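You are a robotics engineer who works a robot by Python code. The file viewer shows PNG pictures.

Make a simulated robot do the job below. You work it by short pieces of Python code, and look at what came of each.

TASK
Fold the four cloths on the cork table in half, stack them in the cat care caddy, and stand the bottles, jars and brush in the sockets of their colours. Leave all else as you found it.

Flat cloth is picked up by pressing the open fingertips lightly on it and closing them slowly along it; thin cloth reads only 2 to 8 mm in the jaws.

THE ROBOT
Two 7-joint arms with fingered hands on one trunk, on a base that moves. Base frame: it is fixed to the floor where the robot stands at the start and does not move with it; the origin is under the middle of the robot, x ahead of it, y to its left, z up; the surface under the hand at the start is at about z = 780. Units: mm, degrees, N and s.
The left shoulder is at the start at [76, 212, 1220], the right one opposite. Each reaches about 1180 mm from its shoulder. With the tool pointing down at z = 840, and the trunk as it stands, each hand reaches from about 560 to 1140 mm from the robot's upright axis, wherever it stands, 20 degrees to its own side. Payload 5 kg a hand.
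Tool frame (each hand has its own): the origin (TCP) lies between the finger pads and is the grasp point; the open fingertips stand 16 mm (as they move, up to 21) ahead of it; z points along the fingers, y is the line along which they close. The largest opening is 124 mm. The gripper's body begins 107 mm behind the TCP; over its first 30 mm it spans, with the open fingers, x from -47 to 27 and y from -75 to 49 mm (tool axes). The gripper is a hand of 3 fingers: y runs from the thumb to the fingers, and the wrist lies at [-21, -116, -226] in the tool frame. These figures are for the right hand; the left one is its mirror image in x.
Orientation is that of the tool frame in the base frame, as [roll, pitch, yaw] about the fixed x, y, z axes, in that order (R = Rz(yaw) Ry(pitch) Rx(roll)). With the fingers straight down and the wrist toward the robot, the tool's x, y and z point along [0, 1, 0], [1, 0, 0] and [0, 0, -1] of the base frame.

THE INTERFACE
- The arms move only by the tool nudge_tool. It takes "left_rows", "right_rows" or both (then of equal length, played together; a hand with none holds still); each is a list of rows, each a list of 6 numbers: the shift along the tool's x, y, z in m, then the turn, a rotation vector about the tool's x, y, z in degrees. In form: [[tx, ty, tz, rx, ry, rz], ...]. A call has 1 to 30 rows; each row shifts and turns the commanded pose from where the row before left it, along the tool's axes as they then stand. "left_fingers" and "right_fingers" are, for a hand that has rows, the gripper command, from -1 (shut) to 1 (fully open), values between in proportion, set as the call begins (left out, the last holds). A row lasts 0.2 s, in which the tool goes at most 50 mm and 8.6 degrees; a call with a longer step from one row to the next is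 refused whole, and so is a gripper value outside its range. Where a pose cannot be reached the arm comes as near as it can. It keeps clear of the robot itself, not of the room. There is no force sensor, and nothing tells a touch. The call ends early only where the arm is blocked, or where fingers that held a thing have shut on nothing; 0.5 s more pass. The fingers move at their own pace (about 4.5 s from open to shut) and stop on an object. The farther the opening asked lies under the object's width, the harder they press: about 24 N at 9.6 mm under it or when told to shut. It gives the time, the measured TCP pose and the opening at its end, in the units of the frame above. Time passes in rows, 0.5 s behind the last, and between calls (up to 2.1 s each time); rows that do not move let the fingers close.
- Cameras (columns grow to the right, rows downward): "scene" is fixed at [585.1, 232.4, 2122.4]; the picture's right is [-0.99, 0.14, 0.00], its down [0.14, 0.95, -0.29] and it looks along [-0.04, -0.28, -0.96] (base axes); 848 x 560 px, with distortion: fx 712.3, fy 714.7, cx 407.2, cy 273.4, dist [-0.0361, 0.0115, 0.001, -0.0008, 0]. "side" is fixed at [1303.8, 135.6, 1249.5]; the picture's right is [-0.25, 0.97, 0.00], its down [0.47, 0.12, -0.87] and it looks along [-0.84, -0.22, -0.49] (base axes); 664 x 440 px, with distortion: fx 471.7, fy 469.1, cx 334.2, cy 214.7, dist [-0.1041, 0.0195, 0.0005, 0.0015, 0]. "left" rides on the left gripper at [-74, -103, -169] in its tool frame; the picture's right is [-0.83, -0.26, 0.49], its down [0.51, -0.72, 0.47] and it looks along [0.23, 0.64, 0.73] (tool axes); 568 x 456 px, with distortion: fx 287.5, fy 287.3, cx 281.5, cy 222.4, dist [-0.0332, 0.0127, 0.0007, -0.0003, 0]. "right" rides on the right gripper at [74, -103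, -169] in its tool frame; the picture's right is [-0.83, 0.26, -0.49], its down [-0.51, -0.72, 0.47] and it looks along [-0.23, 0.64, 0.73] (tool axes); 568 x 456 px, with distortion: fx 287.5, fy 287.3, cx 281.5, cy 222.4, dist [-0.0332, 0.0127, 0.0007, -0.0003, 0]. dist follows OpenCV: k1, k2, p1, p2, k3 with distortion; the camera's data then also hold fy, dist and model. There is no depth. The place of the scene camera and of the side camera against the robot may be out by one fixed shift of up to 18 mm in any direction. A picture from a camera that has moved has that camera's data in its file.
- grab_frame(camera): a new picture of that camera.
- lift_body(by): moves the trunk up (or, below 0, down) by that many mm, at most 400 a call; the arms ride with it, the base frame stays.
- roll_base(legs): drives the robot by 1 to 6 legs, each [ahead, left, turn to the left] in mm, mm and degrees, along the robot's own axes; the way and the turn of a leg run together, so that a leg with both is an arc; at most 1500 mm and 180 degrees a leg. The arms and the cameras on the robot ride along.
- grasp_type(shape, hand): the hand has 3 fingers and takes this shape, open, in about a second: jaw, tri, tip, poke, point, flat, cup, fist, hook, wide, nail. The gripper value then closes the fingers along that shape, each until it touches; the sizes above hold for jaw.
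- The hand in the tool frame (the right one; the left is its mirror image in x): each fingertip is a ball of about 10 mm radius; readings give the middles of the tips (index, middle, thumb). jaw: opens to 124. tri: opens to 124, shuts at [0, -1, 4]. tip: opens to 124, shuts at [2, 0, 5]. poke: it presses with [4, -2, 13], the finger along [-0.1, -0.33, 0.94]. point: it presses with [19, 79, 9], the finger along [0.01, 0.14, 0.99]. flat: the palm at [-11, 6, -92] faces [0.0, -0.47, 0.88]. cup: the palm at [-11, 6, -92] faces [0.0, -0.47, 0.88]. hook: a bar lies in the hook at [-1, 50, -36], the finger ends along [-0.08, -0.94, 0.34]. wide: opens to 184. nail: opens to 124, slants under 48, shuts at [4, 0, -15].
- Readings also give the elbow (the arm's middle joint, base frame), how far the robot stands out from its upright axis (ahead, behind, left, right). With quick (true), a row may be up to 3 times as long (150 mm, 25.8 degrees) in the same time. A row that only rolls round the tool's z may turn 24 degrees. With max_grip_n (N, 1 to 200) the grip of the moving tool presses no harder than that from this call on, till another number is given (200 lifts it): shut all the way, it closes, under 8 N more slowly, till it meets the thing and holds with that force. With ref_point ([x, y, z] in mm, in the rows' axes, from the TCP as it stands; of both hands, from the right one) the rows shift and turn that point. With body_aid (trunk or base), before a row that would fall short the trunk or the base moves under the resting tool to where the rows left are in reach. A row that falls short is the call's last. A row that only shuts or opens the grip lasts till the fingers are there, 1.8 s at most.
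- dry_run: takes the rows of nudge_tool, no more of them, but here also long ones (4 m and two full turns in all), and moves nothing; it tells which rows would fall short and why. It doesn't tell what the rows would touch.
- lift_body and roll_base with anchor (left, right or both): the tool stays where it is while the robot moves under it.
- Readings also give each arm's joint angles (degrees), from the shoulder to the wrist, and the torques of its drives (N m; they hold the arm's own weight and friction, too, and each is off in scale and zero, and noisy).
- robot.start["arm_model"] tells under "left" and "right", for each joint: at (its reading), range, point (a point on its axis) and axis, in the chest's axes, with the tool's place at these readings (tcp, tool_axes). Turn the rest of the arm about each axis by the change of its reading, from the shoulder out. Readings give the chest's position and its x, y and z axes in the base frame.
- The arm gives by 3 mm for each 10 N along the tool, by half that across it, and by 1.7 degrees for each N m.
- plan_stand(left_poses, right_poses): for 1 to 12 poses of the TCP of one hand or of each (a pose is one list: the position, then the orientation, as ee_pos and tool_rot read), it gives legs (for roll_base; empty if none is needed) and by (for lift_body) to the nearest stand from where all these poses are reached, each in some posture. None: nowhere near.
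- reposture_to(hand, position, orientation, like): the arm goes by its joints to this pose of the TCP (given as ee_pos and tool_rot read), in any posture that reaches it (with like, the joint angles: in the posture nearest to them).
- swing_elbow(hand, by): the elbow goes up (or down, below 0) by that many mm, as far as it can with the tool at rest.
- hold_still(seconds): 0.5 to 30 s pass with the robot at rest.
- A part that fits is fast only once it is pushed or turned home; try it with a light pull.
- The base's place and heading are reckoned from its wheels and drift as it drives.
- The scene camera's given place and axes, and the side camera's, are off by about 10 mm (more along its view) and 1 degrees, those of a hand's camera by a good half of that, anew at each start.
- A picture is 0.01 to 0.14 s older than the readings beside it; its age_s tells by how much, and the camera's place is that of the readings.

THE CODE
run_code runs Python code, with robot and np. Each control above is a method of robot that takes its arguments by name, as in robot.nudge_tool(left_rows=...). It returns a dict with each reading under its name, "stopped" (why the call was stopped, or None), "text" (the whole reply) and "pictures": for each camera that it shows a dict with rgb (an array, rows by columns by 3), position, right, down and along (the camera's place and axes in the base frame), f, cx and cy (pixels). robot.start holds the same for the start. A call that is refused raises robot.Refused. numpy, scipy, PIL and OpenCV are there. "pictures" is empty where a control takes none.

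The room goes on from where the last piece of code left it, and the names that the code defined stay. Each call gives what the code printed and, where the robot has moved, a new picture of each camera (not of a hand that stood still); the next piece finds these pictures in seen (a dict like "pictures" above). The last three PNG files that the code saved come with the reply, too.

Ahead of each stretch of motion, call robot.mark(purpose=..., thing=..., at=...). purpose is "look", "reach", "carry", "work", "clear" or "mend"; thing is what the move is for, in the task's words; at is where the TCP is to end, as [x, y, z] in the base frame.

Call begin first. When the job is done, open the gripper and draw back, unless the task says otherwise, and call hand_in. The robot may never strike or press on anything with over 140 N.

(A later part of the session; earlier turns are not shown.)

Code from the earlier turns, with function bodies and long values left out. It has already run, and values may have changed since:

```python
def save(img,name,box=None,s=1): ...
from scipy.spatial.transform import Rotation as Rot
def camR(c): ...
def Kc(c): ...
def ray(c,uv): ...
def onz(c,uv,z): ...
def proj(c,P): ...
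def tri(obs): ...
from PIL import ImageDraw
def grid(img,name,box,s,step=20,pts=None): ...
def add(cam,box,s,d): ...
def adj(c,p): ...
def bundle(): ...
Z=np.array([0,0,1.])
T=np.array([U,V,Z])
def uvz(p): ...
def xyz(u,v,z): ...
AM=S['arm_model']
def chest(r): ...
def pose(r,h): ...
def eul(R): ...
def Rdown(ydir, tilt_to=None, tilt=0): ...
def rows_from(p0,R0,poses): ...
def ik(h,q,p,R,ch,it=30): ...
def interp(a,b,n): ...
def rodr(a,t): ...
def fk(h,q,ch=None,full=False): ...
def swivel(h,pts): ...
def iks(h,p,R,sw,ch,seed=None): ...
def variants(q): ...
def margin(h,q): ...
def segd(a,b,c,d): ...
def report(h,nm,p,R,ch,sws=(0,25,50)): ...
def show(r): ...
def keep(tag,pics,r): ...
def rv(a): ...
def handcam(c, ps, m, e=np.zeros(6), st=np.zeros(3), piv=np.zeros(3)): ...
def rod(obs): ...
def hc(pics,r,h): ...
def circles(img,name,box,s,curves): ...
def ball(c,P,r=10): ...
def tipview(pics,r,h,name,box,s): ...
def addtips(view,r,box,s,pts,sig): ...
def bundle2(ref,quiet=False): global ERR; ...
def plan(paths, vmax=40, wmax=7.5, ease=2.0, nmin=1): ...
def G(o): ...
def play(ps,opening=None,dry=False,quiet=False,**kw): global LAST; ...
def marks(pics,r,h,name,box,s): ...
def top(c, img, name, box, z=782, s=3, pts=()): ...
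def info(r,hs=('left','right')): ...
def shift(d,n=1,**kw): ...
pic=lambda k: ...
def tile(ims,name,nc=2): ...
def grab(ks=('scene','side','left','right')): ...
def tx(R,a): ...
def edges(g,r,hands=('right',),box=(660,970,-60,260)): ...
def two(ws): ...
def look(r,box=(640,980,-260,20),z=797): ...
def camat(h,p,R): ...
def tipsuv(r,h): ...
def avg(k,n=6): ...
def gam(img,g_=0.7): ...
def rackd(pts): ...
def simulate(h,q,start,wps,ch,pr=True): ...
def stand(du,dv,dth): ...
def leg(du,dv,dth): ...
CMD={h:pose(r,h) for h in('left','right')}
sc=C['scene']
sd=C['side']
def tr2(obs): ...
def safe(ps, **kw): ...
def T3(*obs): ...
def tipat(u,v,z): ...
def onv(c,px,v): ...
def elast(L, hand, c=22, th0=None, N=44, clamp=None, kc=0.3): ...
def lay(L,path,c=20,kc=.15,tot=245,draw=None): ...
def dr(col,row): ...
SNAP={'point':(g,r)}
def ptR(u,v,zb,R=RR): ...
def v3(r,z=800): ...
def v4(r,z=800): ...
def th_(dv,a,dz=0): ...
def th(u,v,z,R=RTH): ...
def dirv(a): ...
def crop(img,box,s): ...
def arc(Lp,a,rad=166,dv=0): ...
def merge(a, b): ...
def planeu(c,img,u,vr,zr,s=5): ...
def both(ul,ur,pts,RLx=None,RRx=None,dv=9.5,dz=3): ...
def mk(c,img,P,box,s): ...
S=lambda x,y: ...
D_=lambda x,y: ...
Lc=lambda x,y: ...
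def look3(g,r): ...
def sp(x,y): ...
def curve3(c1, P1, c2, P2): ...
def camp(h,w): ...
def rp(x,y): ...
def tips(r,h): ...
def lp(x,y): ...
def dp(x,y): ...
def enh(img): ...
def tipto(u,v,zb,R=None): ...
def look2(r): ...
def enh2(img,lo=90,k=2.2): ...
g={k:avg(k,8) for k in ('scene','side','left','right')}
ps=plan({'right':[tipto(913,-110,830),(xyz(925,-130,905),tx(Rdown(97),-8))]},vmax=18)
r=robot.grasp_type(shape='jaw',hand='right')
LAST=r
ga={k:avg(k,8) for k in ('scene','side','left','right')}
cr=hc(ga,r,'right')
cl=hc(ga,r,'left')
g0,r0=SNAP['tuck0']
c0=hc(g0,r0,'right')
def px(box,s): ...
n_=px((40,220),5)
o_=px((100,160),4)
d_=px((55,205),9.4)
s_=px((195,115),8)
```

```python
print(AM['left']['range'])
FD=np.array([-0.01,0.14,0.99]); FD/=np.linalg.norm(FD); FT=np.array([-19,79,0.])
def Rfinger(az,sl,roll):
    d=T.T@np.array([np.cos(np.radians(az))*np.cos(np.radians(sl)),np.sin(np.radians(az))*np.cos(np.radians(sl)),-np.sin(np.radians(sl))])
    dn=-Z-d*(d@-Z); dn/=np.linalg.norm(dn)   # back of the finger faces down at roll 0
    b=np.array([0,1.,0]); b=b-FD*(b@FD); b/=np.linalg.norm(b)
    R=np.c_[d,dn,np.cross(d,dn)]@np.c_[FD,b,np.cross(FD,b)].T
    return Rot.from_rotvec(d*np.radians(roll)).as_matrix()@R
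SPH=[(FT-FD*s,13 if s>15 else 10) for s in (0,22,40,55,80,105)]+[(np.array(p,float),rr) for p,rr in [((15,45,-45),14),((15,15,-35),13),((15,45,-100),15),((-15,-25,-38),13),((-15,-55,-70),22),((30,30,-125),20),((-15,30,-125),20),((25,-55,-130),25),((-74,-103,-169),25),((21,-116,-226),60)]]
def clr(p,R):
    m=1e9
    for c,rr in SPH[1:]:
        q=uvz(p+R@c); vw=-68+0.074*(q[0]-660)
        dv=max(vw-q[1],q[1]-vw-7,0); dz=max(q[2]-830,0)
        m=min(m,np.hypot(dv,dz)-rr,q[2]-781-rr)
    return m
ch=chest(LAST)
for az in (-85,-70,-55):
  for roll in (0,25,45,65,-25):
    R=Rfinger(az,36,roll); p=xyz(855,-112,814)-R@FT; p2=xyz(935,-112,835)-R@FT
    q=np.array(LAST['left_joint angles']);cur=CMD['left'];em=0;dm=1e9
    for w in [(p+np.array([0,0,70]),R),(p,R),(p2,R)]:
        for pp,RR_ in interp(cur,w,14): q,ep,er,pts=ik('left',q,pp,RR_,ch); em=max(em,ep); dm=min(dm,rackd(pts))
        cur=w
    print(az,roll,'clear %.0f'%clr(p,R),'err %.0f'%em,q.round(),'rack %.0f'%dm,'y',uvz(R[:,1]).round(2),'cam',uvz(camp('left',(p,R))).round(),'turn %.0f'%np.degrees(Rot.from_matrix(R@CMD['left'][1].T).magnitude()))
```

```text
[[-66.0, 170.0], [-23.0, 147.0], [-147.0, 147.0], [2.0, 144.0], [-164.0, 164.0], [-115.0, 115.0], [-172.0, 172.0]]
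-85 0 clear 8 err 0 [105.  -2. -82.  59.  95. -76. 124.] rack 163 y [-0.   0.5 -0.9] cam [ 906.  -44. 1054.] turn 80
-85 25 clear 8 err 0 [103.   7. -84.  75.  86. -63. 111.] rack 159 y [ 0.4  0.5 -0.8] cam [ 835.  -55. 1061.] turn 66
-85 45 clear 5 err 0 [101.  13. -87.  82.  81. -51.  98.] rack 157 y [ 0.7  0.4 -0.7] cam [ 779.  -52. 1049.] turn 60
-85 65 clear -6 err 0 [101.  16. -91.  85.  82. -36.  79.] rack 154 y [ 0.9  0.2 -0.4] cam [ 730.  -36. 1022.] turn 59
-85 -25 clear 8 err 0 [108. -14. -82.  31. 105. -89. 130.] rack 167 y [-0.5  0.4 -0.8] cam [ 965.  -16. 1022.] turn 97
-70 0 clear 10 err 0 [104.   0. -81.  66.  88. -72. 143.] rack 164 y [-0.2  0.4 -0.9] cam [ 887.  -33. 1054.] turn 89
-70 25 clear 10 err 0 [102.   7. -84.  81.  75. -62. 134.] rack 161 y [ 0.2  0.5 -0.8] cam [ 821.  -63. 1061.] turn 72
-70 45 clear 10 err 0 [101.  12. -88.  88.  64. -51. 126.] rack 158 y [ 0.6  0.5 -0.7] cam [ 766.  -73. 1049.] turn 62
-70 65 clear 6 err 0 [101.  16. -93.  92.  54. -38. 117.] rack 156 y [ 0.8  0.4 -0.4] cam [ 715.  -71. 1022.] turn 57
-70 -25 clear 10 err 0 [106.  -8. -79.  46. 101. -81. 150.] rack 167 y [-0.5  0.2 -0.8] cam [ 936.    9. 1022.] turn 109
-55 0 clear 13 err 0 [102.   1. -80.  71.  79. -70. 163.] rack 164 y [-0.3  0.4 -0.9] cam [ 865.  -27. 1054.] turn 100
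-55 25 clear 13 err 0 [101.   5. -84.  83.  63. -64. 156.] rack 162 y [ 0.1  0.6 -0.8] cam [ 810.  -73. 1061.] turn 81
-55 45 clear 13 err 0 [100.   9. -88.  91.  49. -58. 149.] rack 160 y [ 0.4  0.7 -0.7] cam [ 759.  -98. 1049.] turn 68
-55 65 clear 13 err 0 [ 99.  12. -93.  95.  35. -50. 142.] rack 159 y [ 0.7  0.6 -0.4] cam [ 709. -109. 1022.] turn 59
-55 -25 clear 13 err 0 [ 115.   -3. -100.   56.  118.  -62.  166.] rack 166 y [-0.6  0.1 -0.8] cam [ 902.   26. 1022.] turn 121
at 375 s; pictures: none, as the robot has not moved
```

```python
robot.mark(purpose='mend',thing='cream cloth',at=xyz(840,-75,845).tolist())
r=robot.grasp_type(shape='point',hand='left'); LAST=r
print(r['left_fingertips'],r['t'])
FT=np.array(r['left_fingertips'][0])
RF=Rfinger(-70,36,35)
def fto(u,v,z,R=None):
    R=RF if R is None else R
    return (xyz(u+1,v-1,z-2.7)-R@FT,R)
Rm=Rot.from_rotvec(Rot.from_matrix(RF@CMD['left'][1].T).as_rotvec()*.7).as_matrix()@CMD['left'][1]
L=[fto(780,-20,930,Rm),fto(840,-78,848)]
Rr=[(xyz(895,-255,985),Rdown(68)),(xyz(880,-290,1000),Rdown(60))]
ps=plan({'left':L,'right':Rr},vmax=26)
print([round(clr(*w)) for w in ps['left']])
simulate('right',np.array(LAST['right_joint angles']),CMD['right'],list(zip('ab',Rr)),ch)
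play(ps,dry=True)
```

```text
[[-18.5, 78.1, -1.3], [13.9, -10.7, -63.5], [-23.8, 39.9, -33.3]] 376.7
[205, 202, 191, 178, 162, 144, 123, 101, 79, 56, 35, 20, 15]
right a [ 99.  79. -69. 106.  97. -57. -16.] err 0.0 elbow [ 586. -709. 1194.] rack 800
right b [ 99.  85. -69. 111.  93. -55.  -7.] err 0.0 elbow [ 553. -738. 1209.] rack 870
dry 13 every row is in reach
at 377 s; pictures: scene, left, side
```

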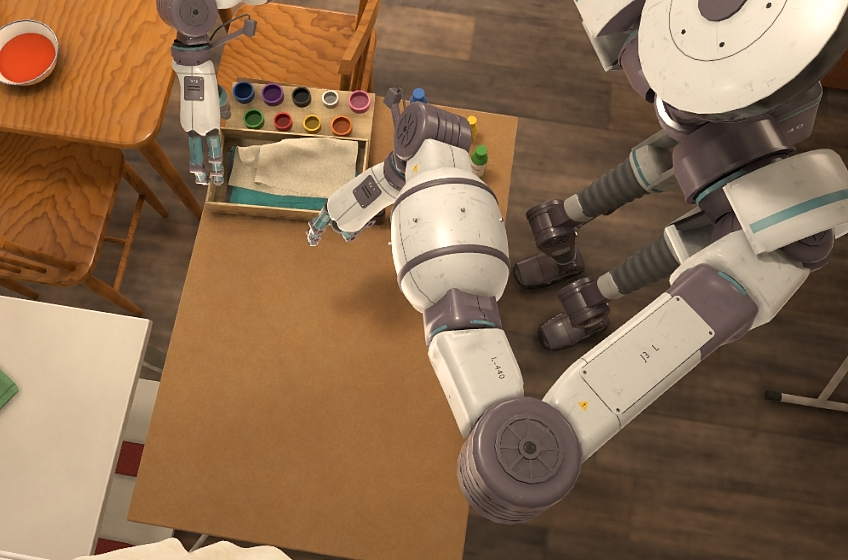

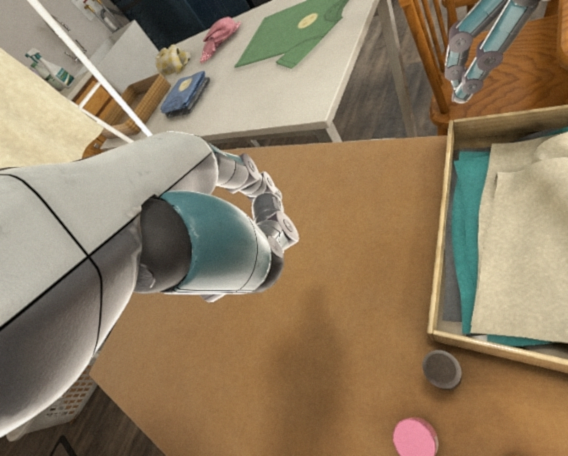

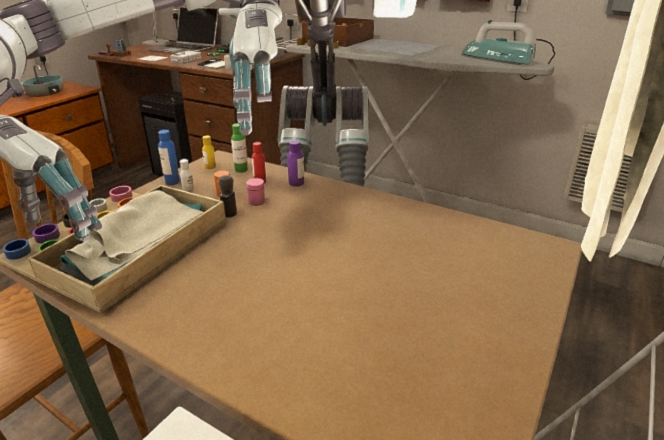

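```python
r=play(ps,opening={'right':60})
print(r['left_fingertips'],tips(r,'left'))
def lookF(r,n=8):
    global cr,cl
    g={k:avg(k,n) for k in ('scene','side','left','right')}
    cr=hc(g,r,'right'); cl=hc(g,r,'left')
    P=xyz(875,-115,820); ims=[]
    for c,im,hw in((sd,g['side']['rgb'],48),(sc,g['scene']['rgb'],42),(cr,g['right']['rgb'],60),(cl,gam(g['left']['rgb']),85)):
        x,y=proj(c,P[None])[0]; bx=(int(x-hw),int(y-hw*.8),int(x-hw)+2*hw,int(y-hw*.8)+int(1.6*hw)); print(bx,480/hw)
        ims.append(crop(enh2(im,25,1.3),bx,480/hw))
    tile(ims,'d.png'); return g
ga=lookF(r)
```

```text
t 382.0 stopped None base [30.6, -225.9, 11.5] chest [86.9, -213.4, 1231.3]
  left [ 792.7 -120.4  895.5] dev [-0.2  0.7  1.7] [-0.1 -0.   0.3] open 0.0 q [102, 20, -88, 102, 66, -58, 138] elb [ 387.  343. 1095.]
  right [ 880.7 -290.4 1002.3] dev [ 0.7 -0.4  2.3] [ 0.1  0.2 -0.1] open 59.3 q [98, 85, -68, 111, 94, -56, -7] elb [ 554. -737. 1208.]
[[-18.6, 77.1, 0.7], [14.2, -9.4, -68.7], [-23.1, 36.7, -33.5]] [[841.2, -80.4, 847.1], [761.6, -66.9, 929.9], [821.2, -73.6, 895.8]]
(60, 215, 156, 291) 10.0
(210, 142, 294, 209) 11.428571428571429
(132, 155, 252, 251) 8.0
(222, 137, 392, 273) 5.647058823529412
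at 382 s; pictures: scene, right, left, side, d.png
```

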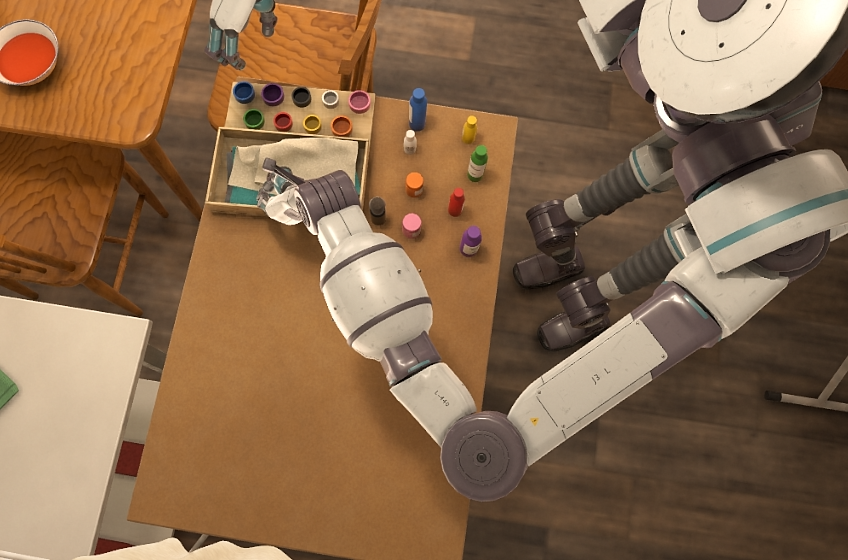

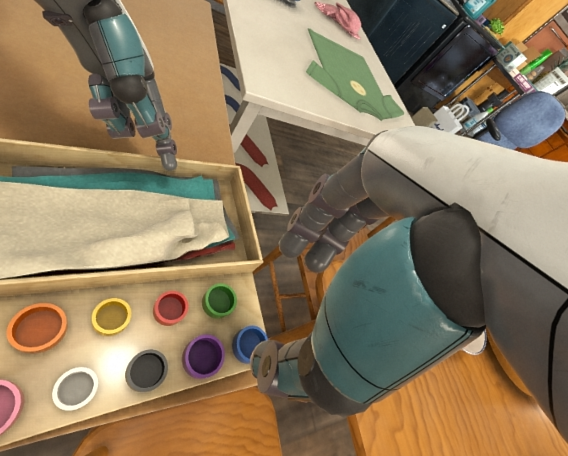

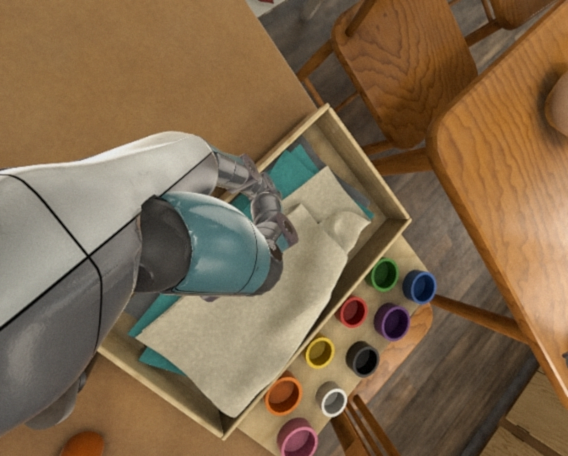

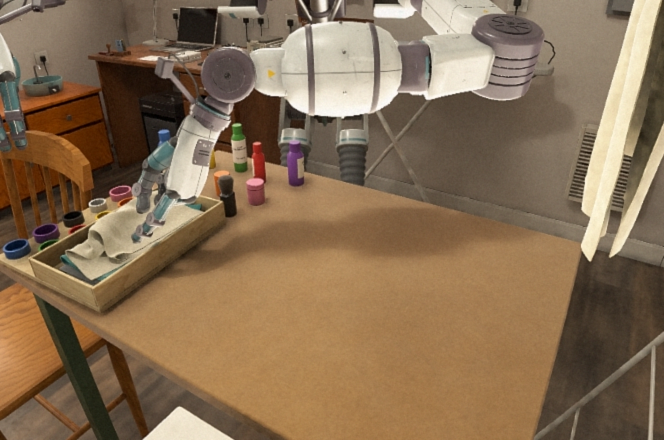

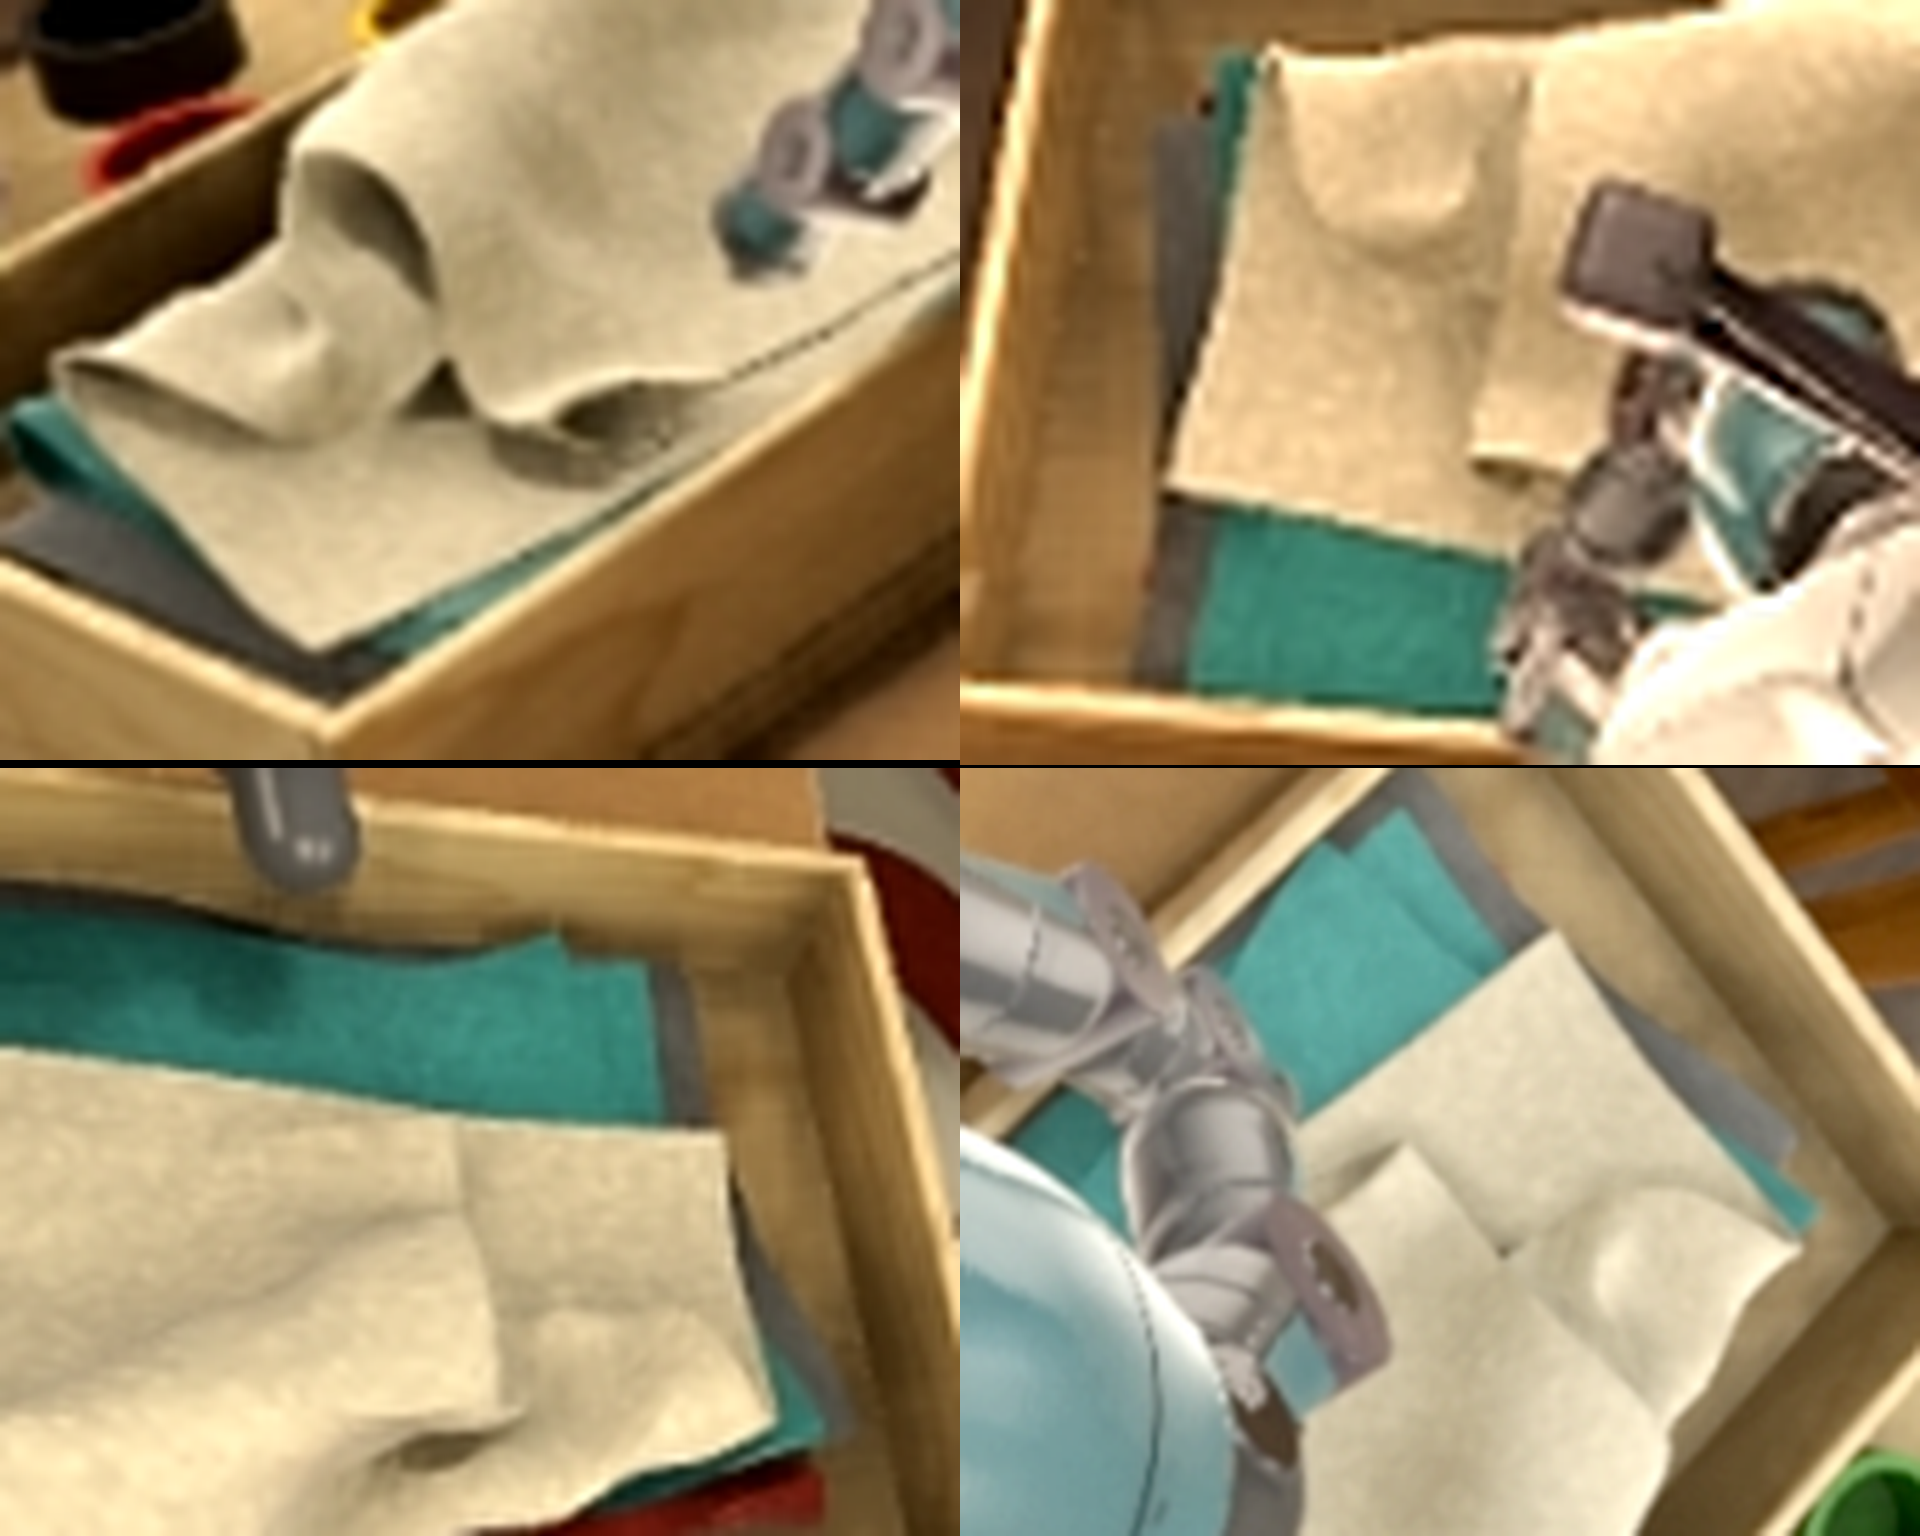

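```python
SNAP['sock_r']=(ga,r)
d_=px((60,215),10); s_=px((210,142),11.4286); l_=px((222,137),5.647); r_=px((132,155),8)
print('nose',T3((sd,d_(560,428)),(cl,l_(1415-960,1148-768)),(sc,s_(513,460))),T3((cl,l_(1415-960,1148-768)),(cr,r_(455,1122-768))))
def onv(c,p,v):
    d=np.asarray(ray(c,np.array(p,float))).ravel()[-3:]; o=uvz(c['position']); d=T@d; return (o+d*(v-o[1])/d[1]).round(1)
for p in [(560,428),(600,392),(640,380),(725,378),(800,335),(590,445),(650,440)]: print(p,onv(sd,d_(*p),-103),onv(sd,d_(*p),-107))
print('tip',T3((sd,d_(762,232)),(cr,r_(302,838-768))))
```

```text
nose (array([ 871.1, -108.2,  813.5]), [2.6, 4.0, 1.9]) (array([ 869.7, -109.4,  822.6]), [0.3, 0.3])
(560, 428) [ 871.2 -103.   815.1] [ 869.1 -107.   812.3]
(600, 392) [ 862.8 -103.   817.2] [ 860.5 -107.   814.5]
(640, 380) [ 855.3 -103.   815.3] [ 853.1 -107.   812.6]
(725, 378) [ 840.3 -103.   807. ] [ 837.9 -107.   804.2]
(800, 335) [ 824.7 -103.   806.8] [ 822.2 -107.   804. ]
(590, 445) [ 867.  -103.   809.2] [ 864.8 -107.   806.4]
(650, 440) [ 856.5 -103.   803.9] [ 854.2 -107.   801.1]
tip (array([842. , -75.3, 847.1]), [1.7, 1.7])
at 382 s; pictures: none, as the robot has not moved
```

```python
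FT=np.array(r['left_fingertips'][0])
ps=plan({'left':[fto(850,-86,822),fto(853,-93,813),fto(857,-104,813),fto(859,-112,820)]},vmax=7,ease=1.5)
print([round(clr(*w)) for w in ps['left']])
robot.mark(purpose='mend',thing='cream cloth',at=ps['left'][-1][0].tolist())
r=play(ps,quiet=True); info(r,('left',)); print(tips(r,'left'))
ga=lookF(r)
```

```text
[13, 8, 4, 1, -1, -6, -4, -1, 3, 9, 11]
  left cmd z 866.0 dev [-0.1  0.1  2.6] rot [-0.2 -0.1  0.4] op 0.0 [[-18.6, 77.1, 0.7], [14.2, -9.4, -68.7], [-23.1, 36.7, -33.5]] [26.19, -7.72, 22.85, 4.52, -0.78, 0.79, 0.58]
[[860.3, -112.7, 820.3], [780.4, -99.3, 902.9], [840.1, -105.9, 869.0]]
(60, 215, 156, 291) 10.0
(210, 142, 294, 209) 11.428571428571429
(132, 155, 252, 251) 8.0
(199, 122, 369, 258) 5.647058823529412
at 384 s; pictures: scene, left, side, d.png
```

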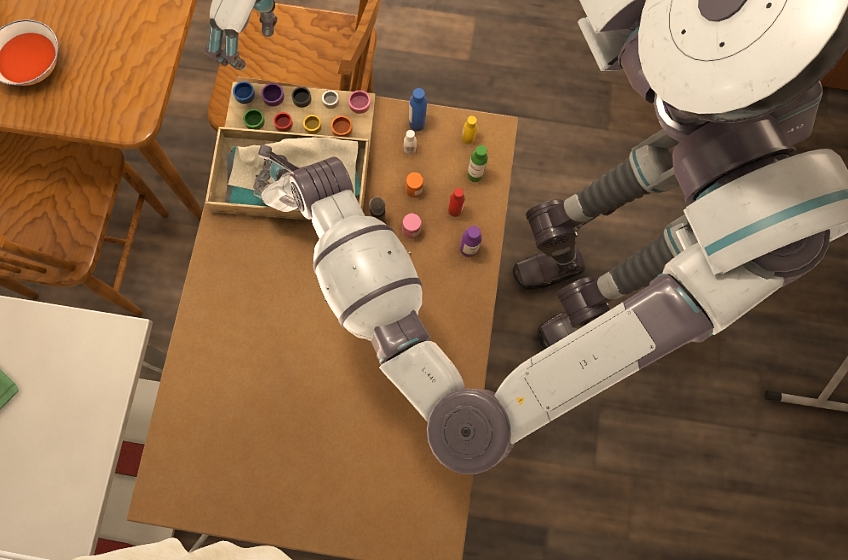

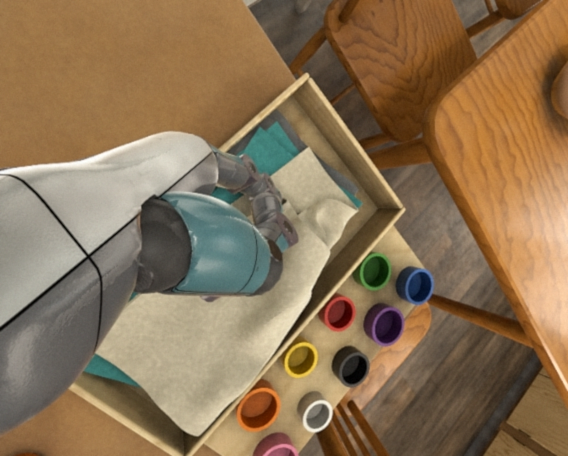

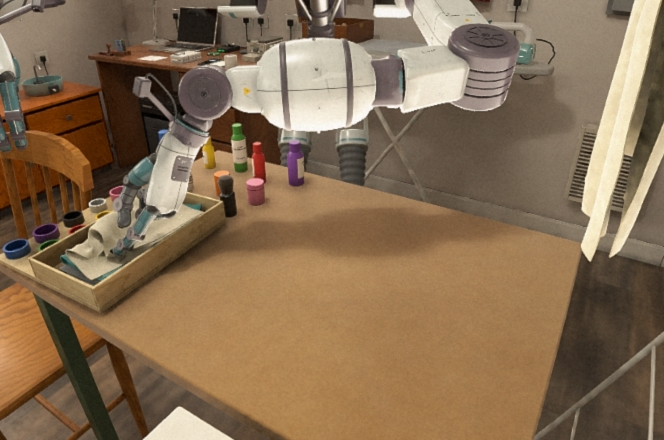

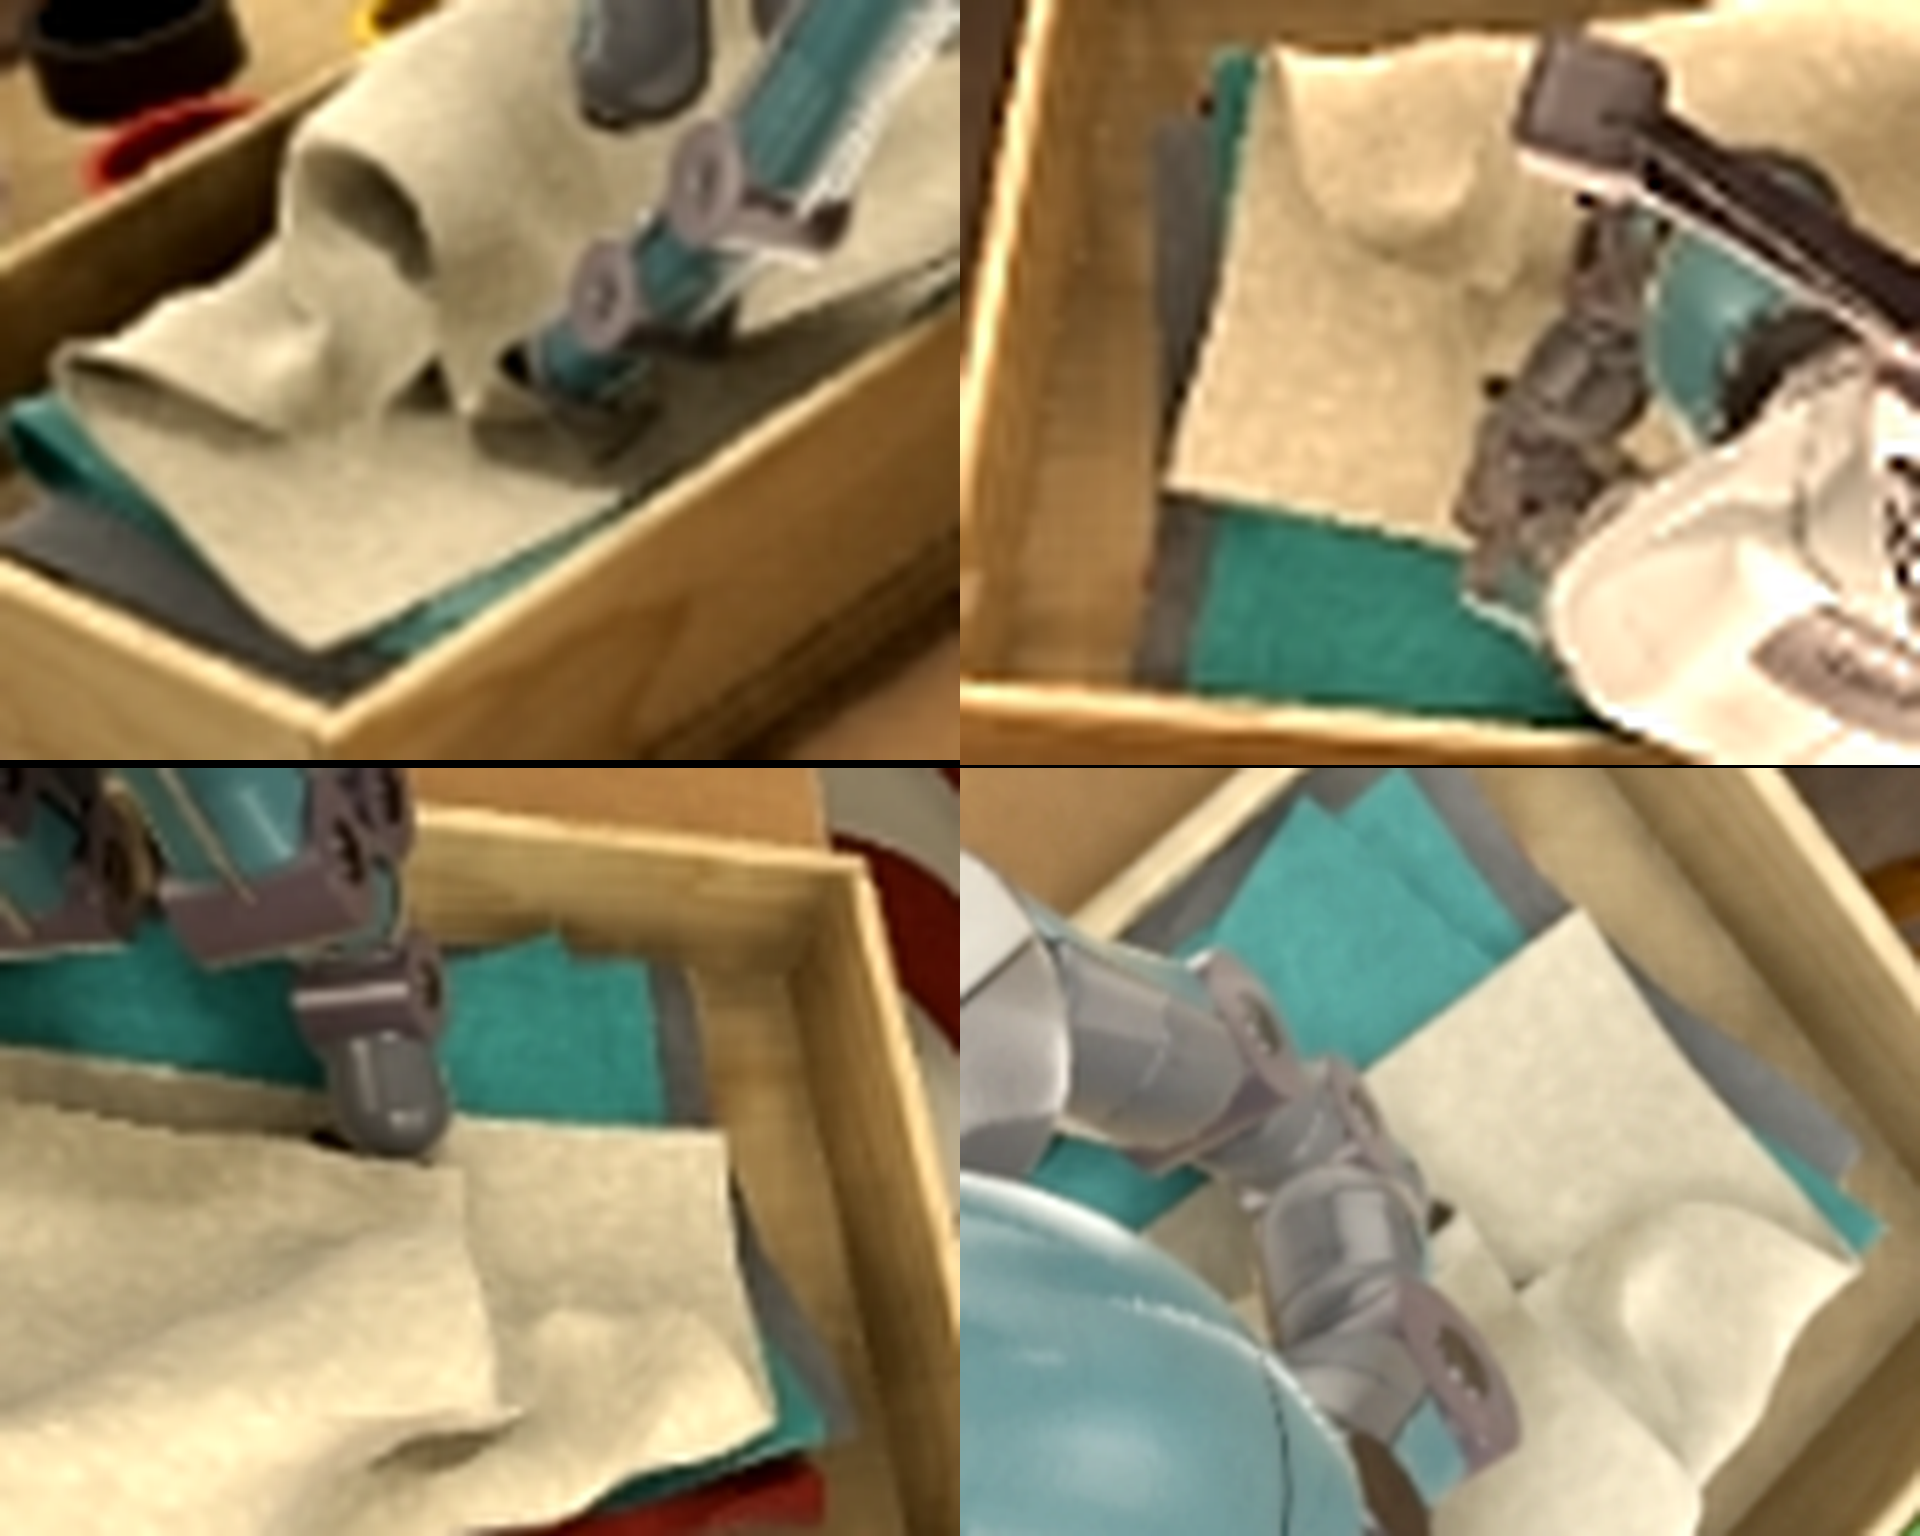

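```python
gs=avg('side',25); gr=avg('right',25)
im=crop(enh2(gs['rgb'],10,1.8),(95,235,150,275),18); dr=ImageDraw.Draw(im)
def dot(dr,c,P,box,s,col):
    x,y=(proj(c,xyz(*P)[None])[0]-box+.5)*s; dr.ellipse([x-3,y-3,x+3,y+3],fill=col)
dot(dr,sd,(859.3,-111.7,821.3),np.array([95,235]),18,'red')
im2=crop(enh2(gr['rgb'],10,1.4),(155,180,210,220),18); dr=ImageDraw.Draw(im2); dot(dr,cr,(859.3,-111.7,821.3),np.array([155,180]),18,'red')
tile([im,im2],'d.png')
print('nose',T3((sd,d_(465,415)),(cr,r_(462,1168-768))))
curve3(cr,[r_(440,1166-768),r_(350,1152-768),r_(280,1135-768),r_(200,1125-768)],sd,[d_(470,410),d_(500,352),d_(530,335),d_(640,335),d_(740,332),d_(860,290)])
```

```text
nose (array([ 875.1, -116.6,  816.3]), [3.7, 3.7])
(array([ 866.4, -119.1,  822.9]), [0.0, 0.0])
(array([ 853. , -115.4,  818.5]), [0.1, 0.1])
(array([ 842.7, -110.9,  814.4]), [0.0, 0.0])
(array([ 831. , -107.7,  809.9]), [0.0, 0.0])
at 384 s; pictures: d.png
```

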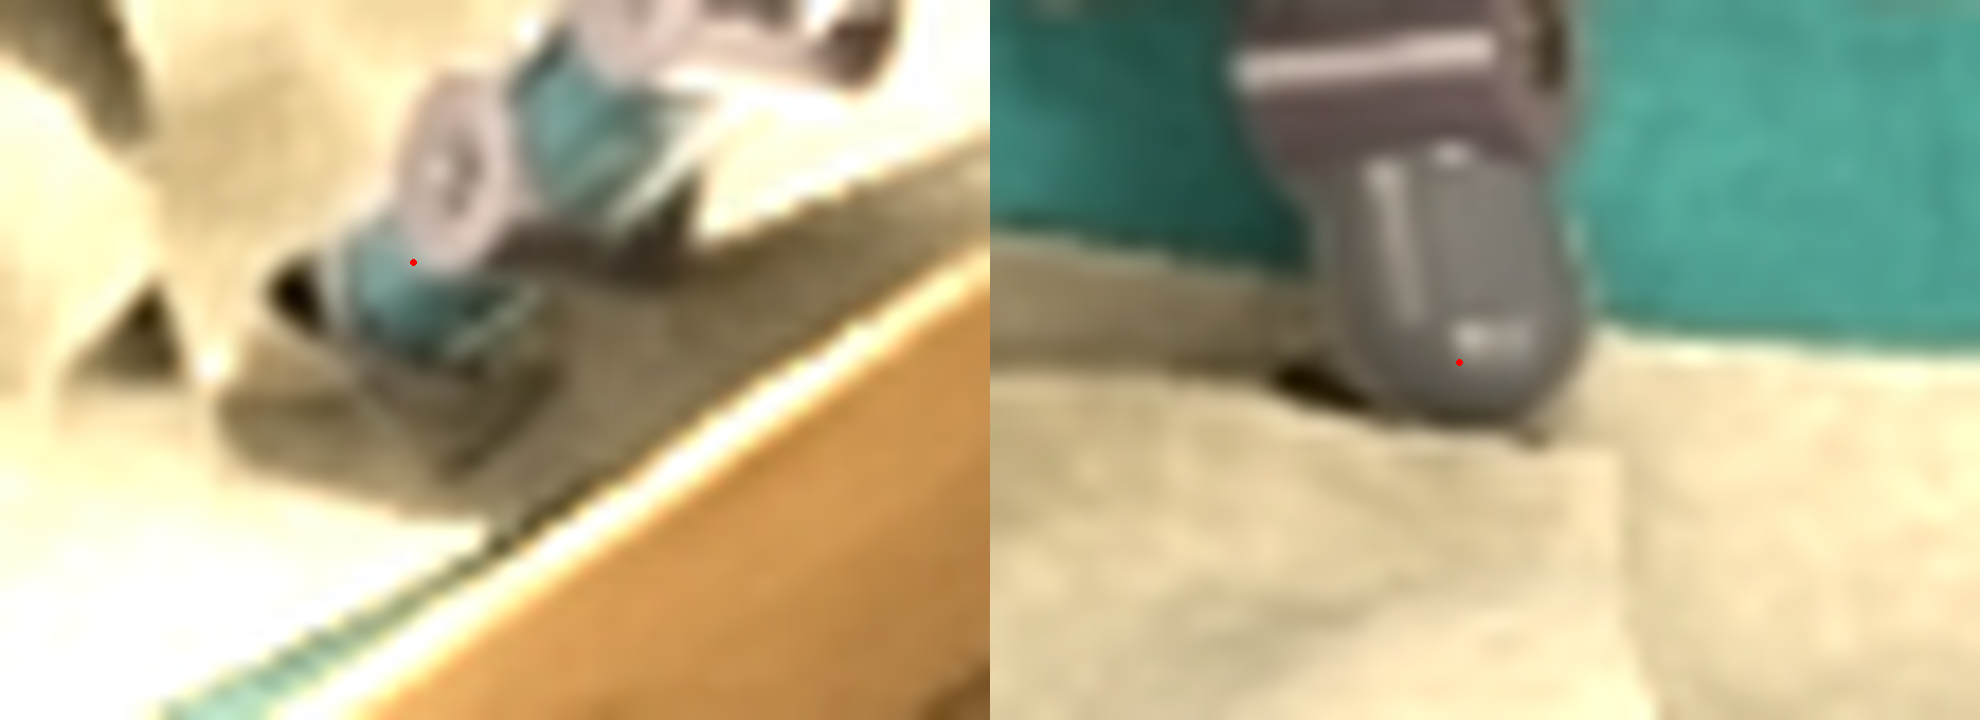

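```python
ps=plan({'left':[fto(858,-118,829),fto(857,-123,833),fto(857,-130,826),fto(858,-136,822)]},vmax=6,ease=1.5)
cc=[round(clr(*w)) for w in ps['left']]; print(cc)
assert min(cc)>4
robot.mark(purpose='mend',thing='cream cloth',at=ps['left'][-1][0].tolist())
r=play(ps,quiet=True); info(r,('left',)); print(tips(r,'left'))
ga=lookF(r,14)
```

```text
[13, 18, 23, 28, 28, 28, 28, 28]
  left cmd z 868.0 dev [-0.2  0.7  1.6] rot [-0.2 -0.1  0.4] op 0.0 [[-18.6, 77.1, 0.7], [14.2, -9.4, -68.7], [-23.1, 36.7, -33.5]] [26.69, -9.1, 23.4, 3.44, -0.82, 0.94, 0.62]
[[859.2, -136.1, 821.4], [779.4, -122.8, 904.0], [839.1, -129.3, 870.1]]
(60, 215, 156, 291) 10.0
(210, 142, 294, 209) 11.428571428571429
(132, 155, 252, 251) 8.0
(184, 99, 354, 235) 5.647058823529412
at 386 s; pictures: scene, left, side, d.png
```

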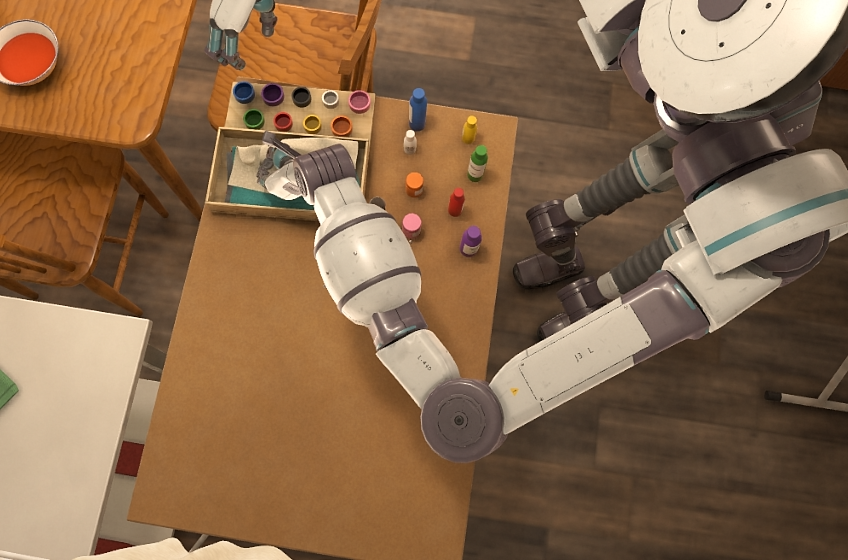

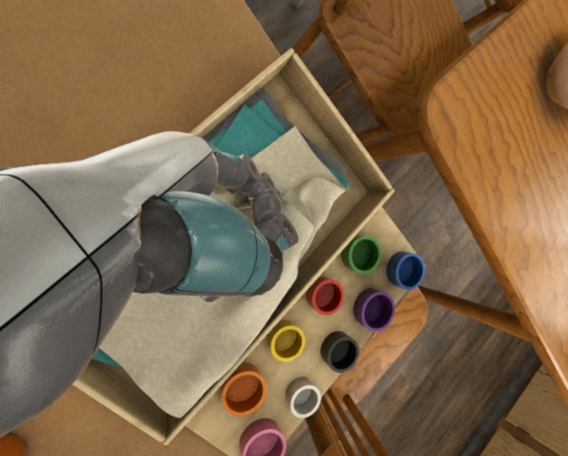

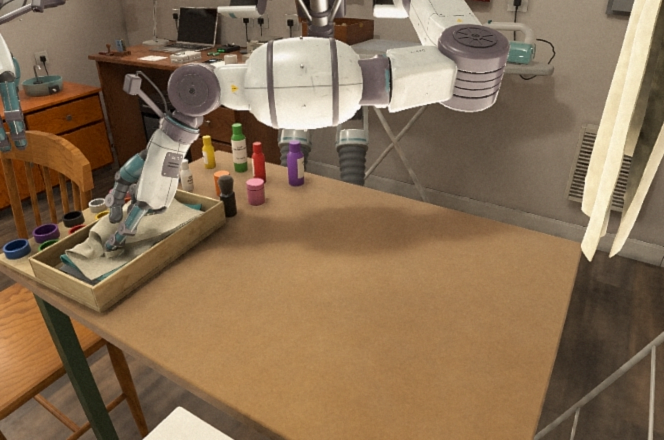

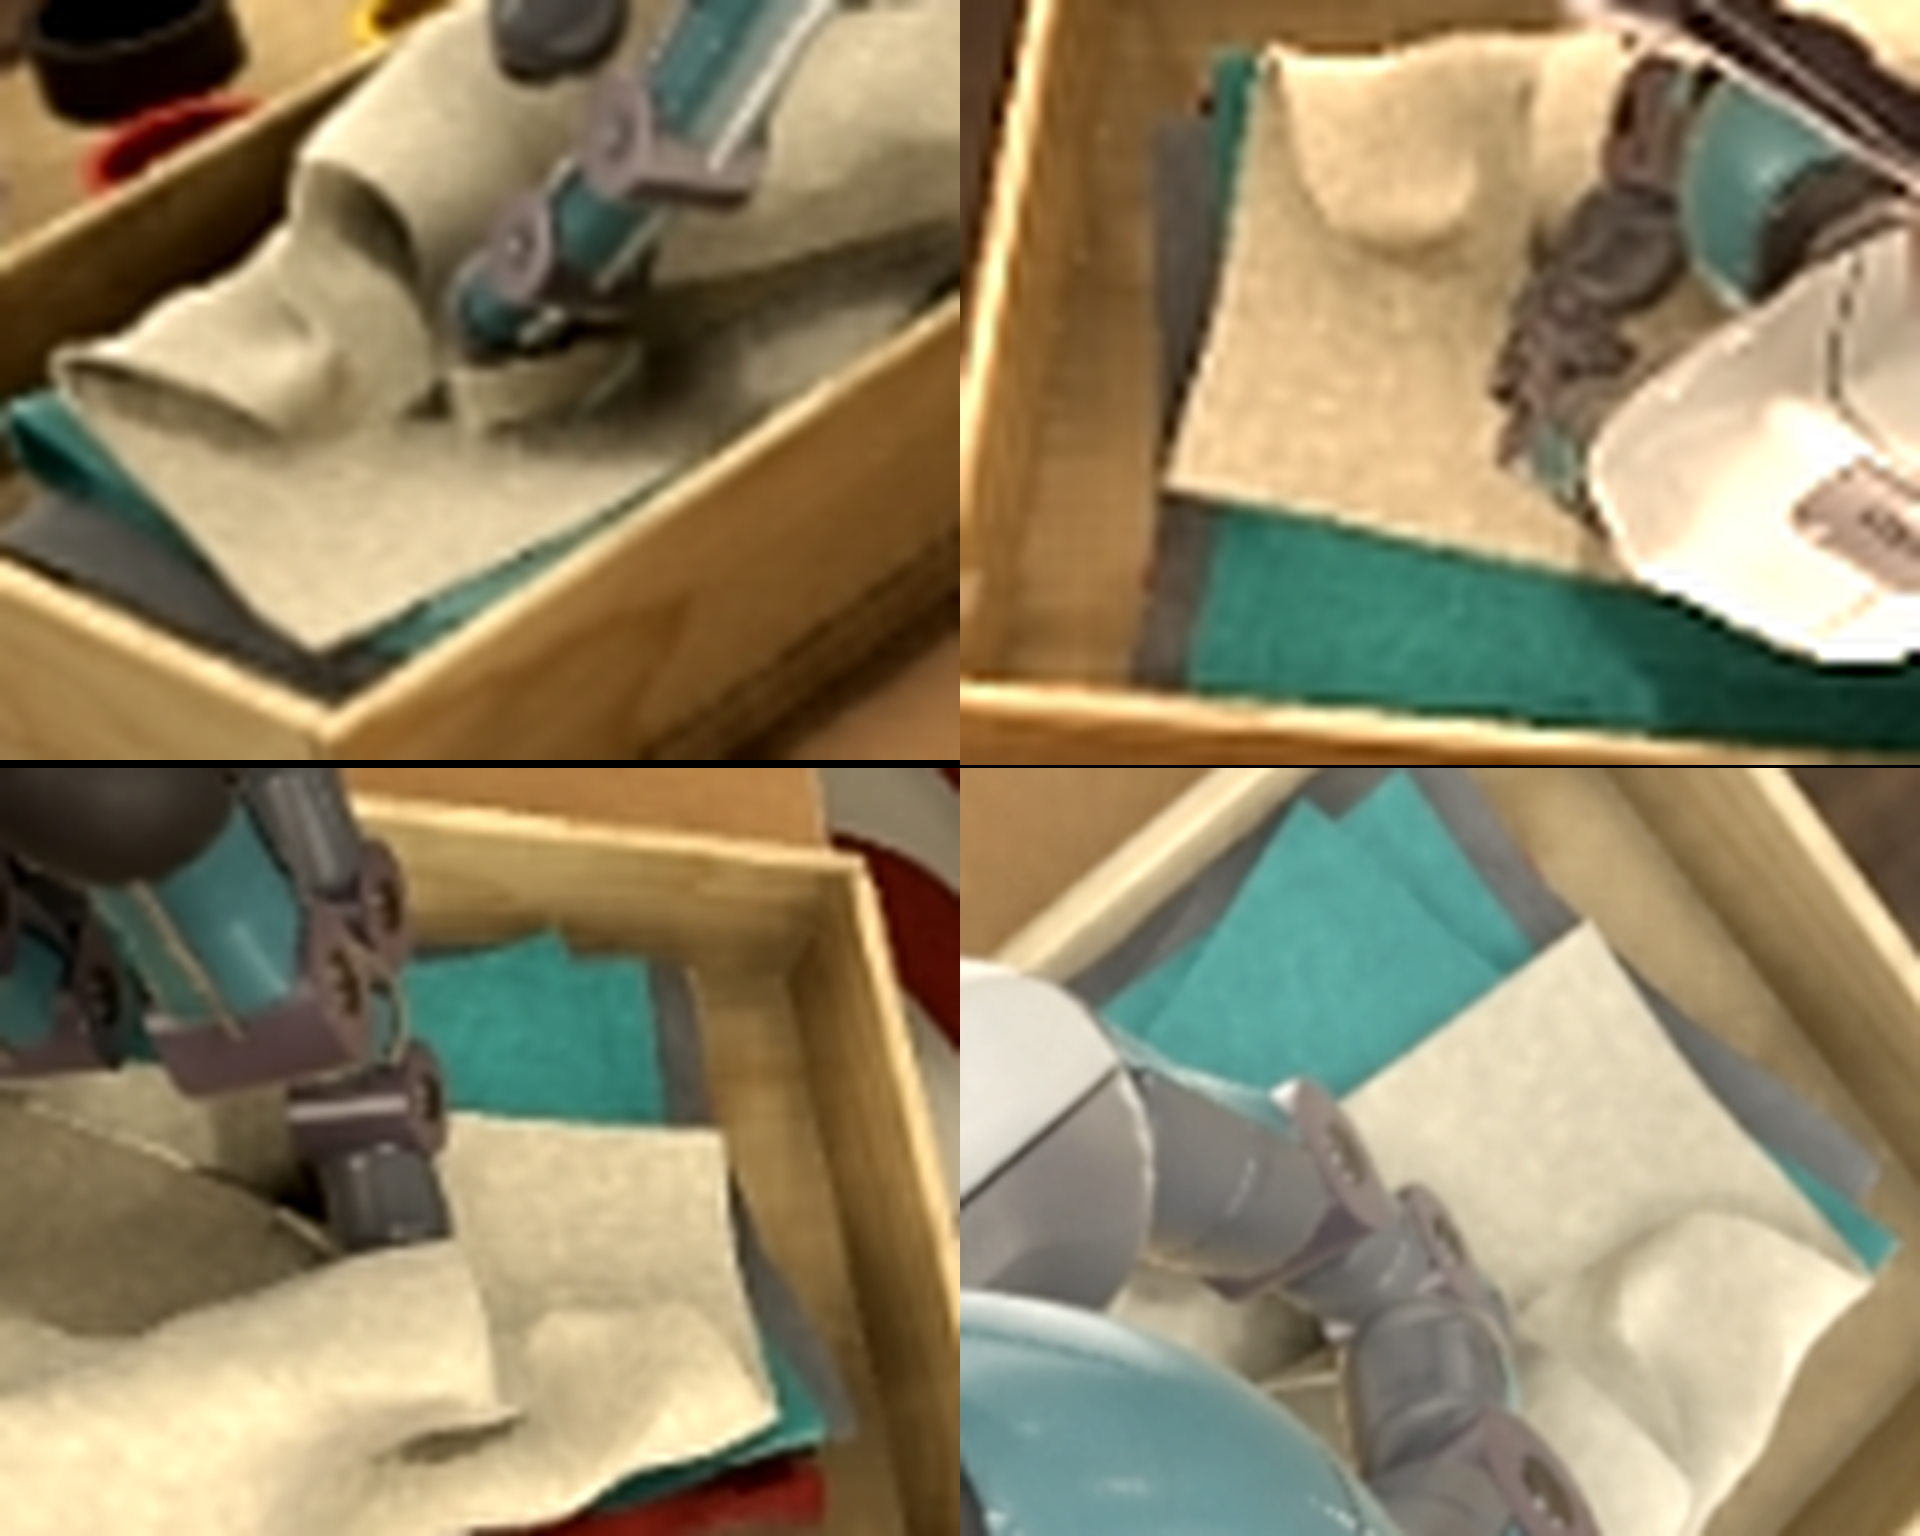

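```python
ps=plan({'left':[fto(859,-140,835),fto(861,-146,850)]},vmax=7,ease=1.5)
robot.mark(purpose='mend',thing='cream cloth',at=ps['left'][-1][0].tolist())
r=play(ps,quiet=True); info(r,('left',)); print(tips(r,'left'))
def lookF(r,n=8,P=(875,-135,835)):
    global cr,cl
    g={k:avg(k,n) for k in ('scene','side','left','right')}
    cr=hc(g,r,'right'); cl=hc(g,r,'left')
    P=xyz(*P); ims=[]; BX.clear()
    for c,im,hw in((sd,g['side']['rgb'],55),(sc,g['scene']['rgb'],45),(cr,g['right']['rgb'],72),(cl,gam(g['left']['rgb']),95)):
        x,y=proj(c,P[None])[0]; bx=(int(x-hw),int(y-hw*.8),int(x-hw)+2*hw,int(y-hw*.8)+int(1.6*hw)); k=len(BX); BX.append((c,bx,480/hw,(960*(k%2),768*(k//2))))
        ims.append(crop(enh2(im,25,1.3),bx,480/hw).resize((960,768)))
    tile(ims,'d.png'); return g
BX=[]
def ob(x,y):
    c,bx,s,o=BX[int(x//960)+2*int(y//768)]; return (c,(bx[0]+(x-o[0]+.5)/960*(bx[2]-bx[0])-.5,bx[1]+(y-o[1]+.5)/768*(bx[3]-bx[1])-.5))
ga=lookF(r,14)
```

```text
left cmd z 896.0 dev [0.4 0.6 2.5] rot [-0.3 -0.1  0.4] op 0.0 [[-18.6, 77.1, 0.7], [14.2, -9.4, -68.7], [-23.1, 36.7, -33.5]] [26.53, -9.34, 22.78, 2.54, -0.82, 0.65, 0.55]
[[862.6, -146.1, 850.3], [782.8, -133.0, 932.9], [842.5, -139.4, 899.0]]
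at 388 s; pictures: scene, left, side, d.png
```

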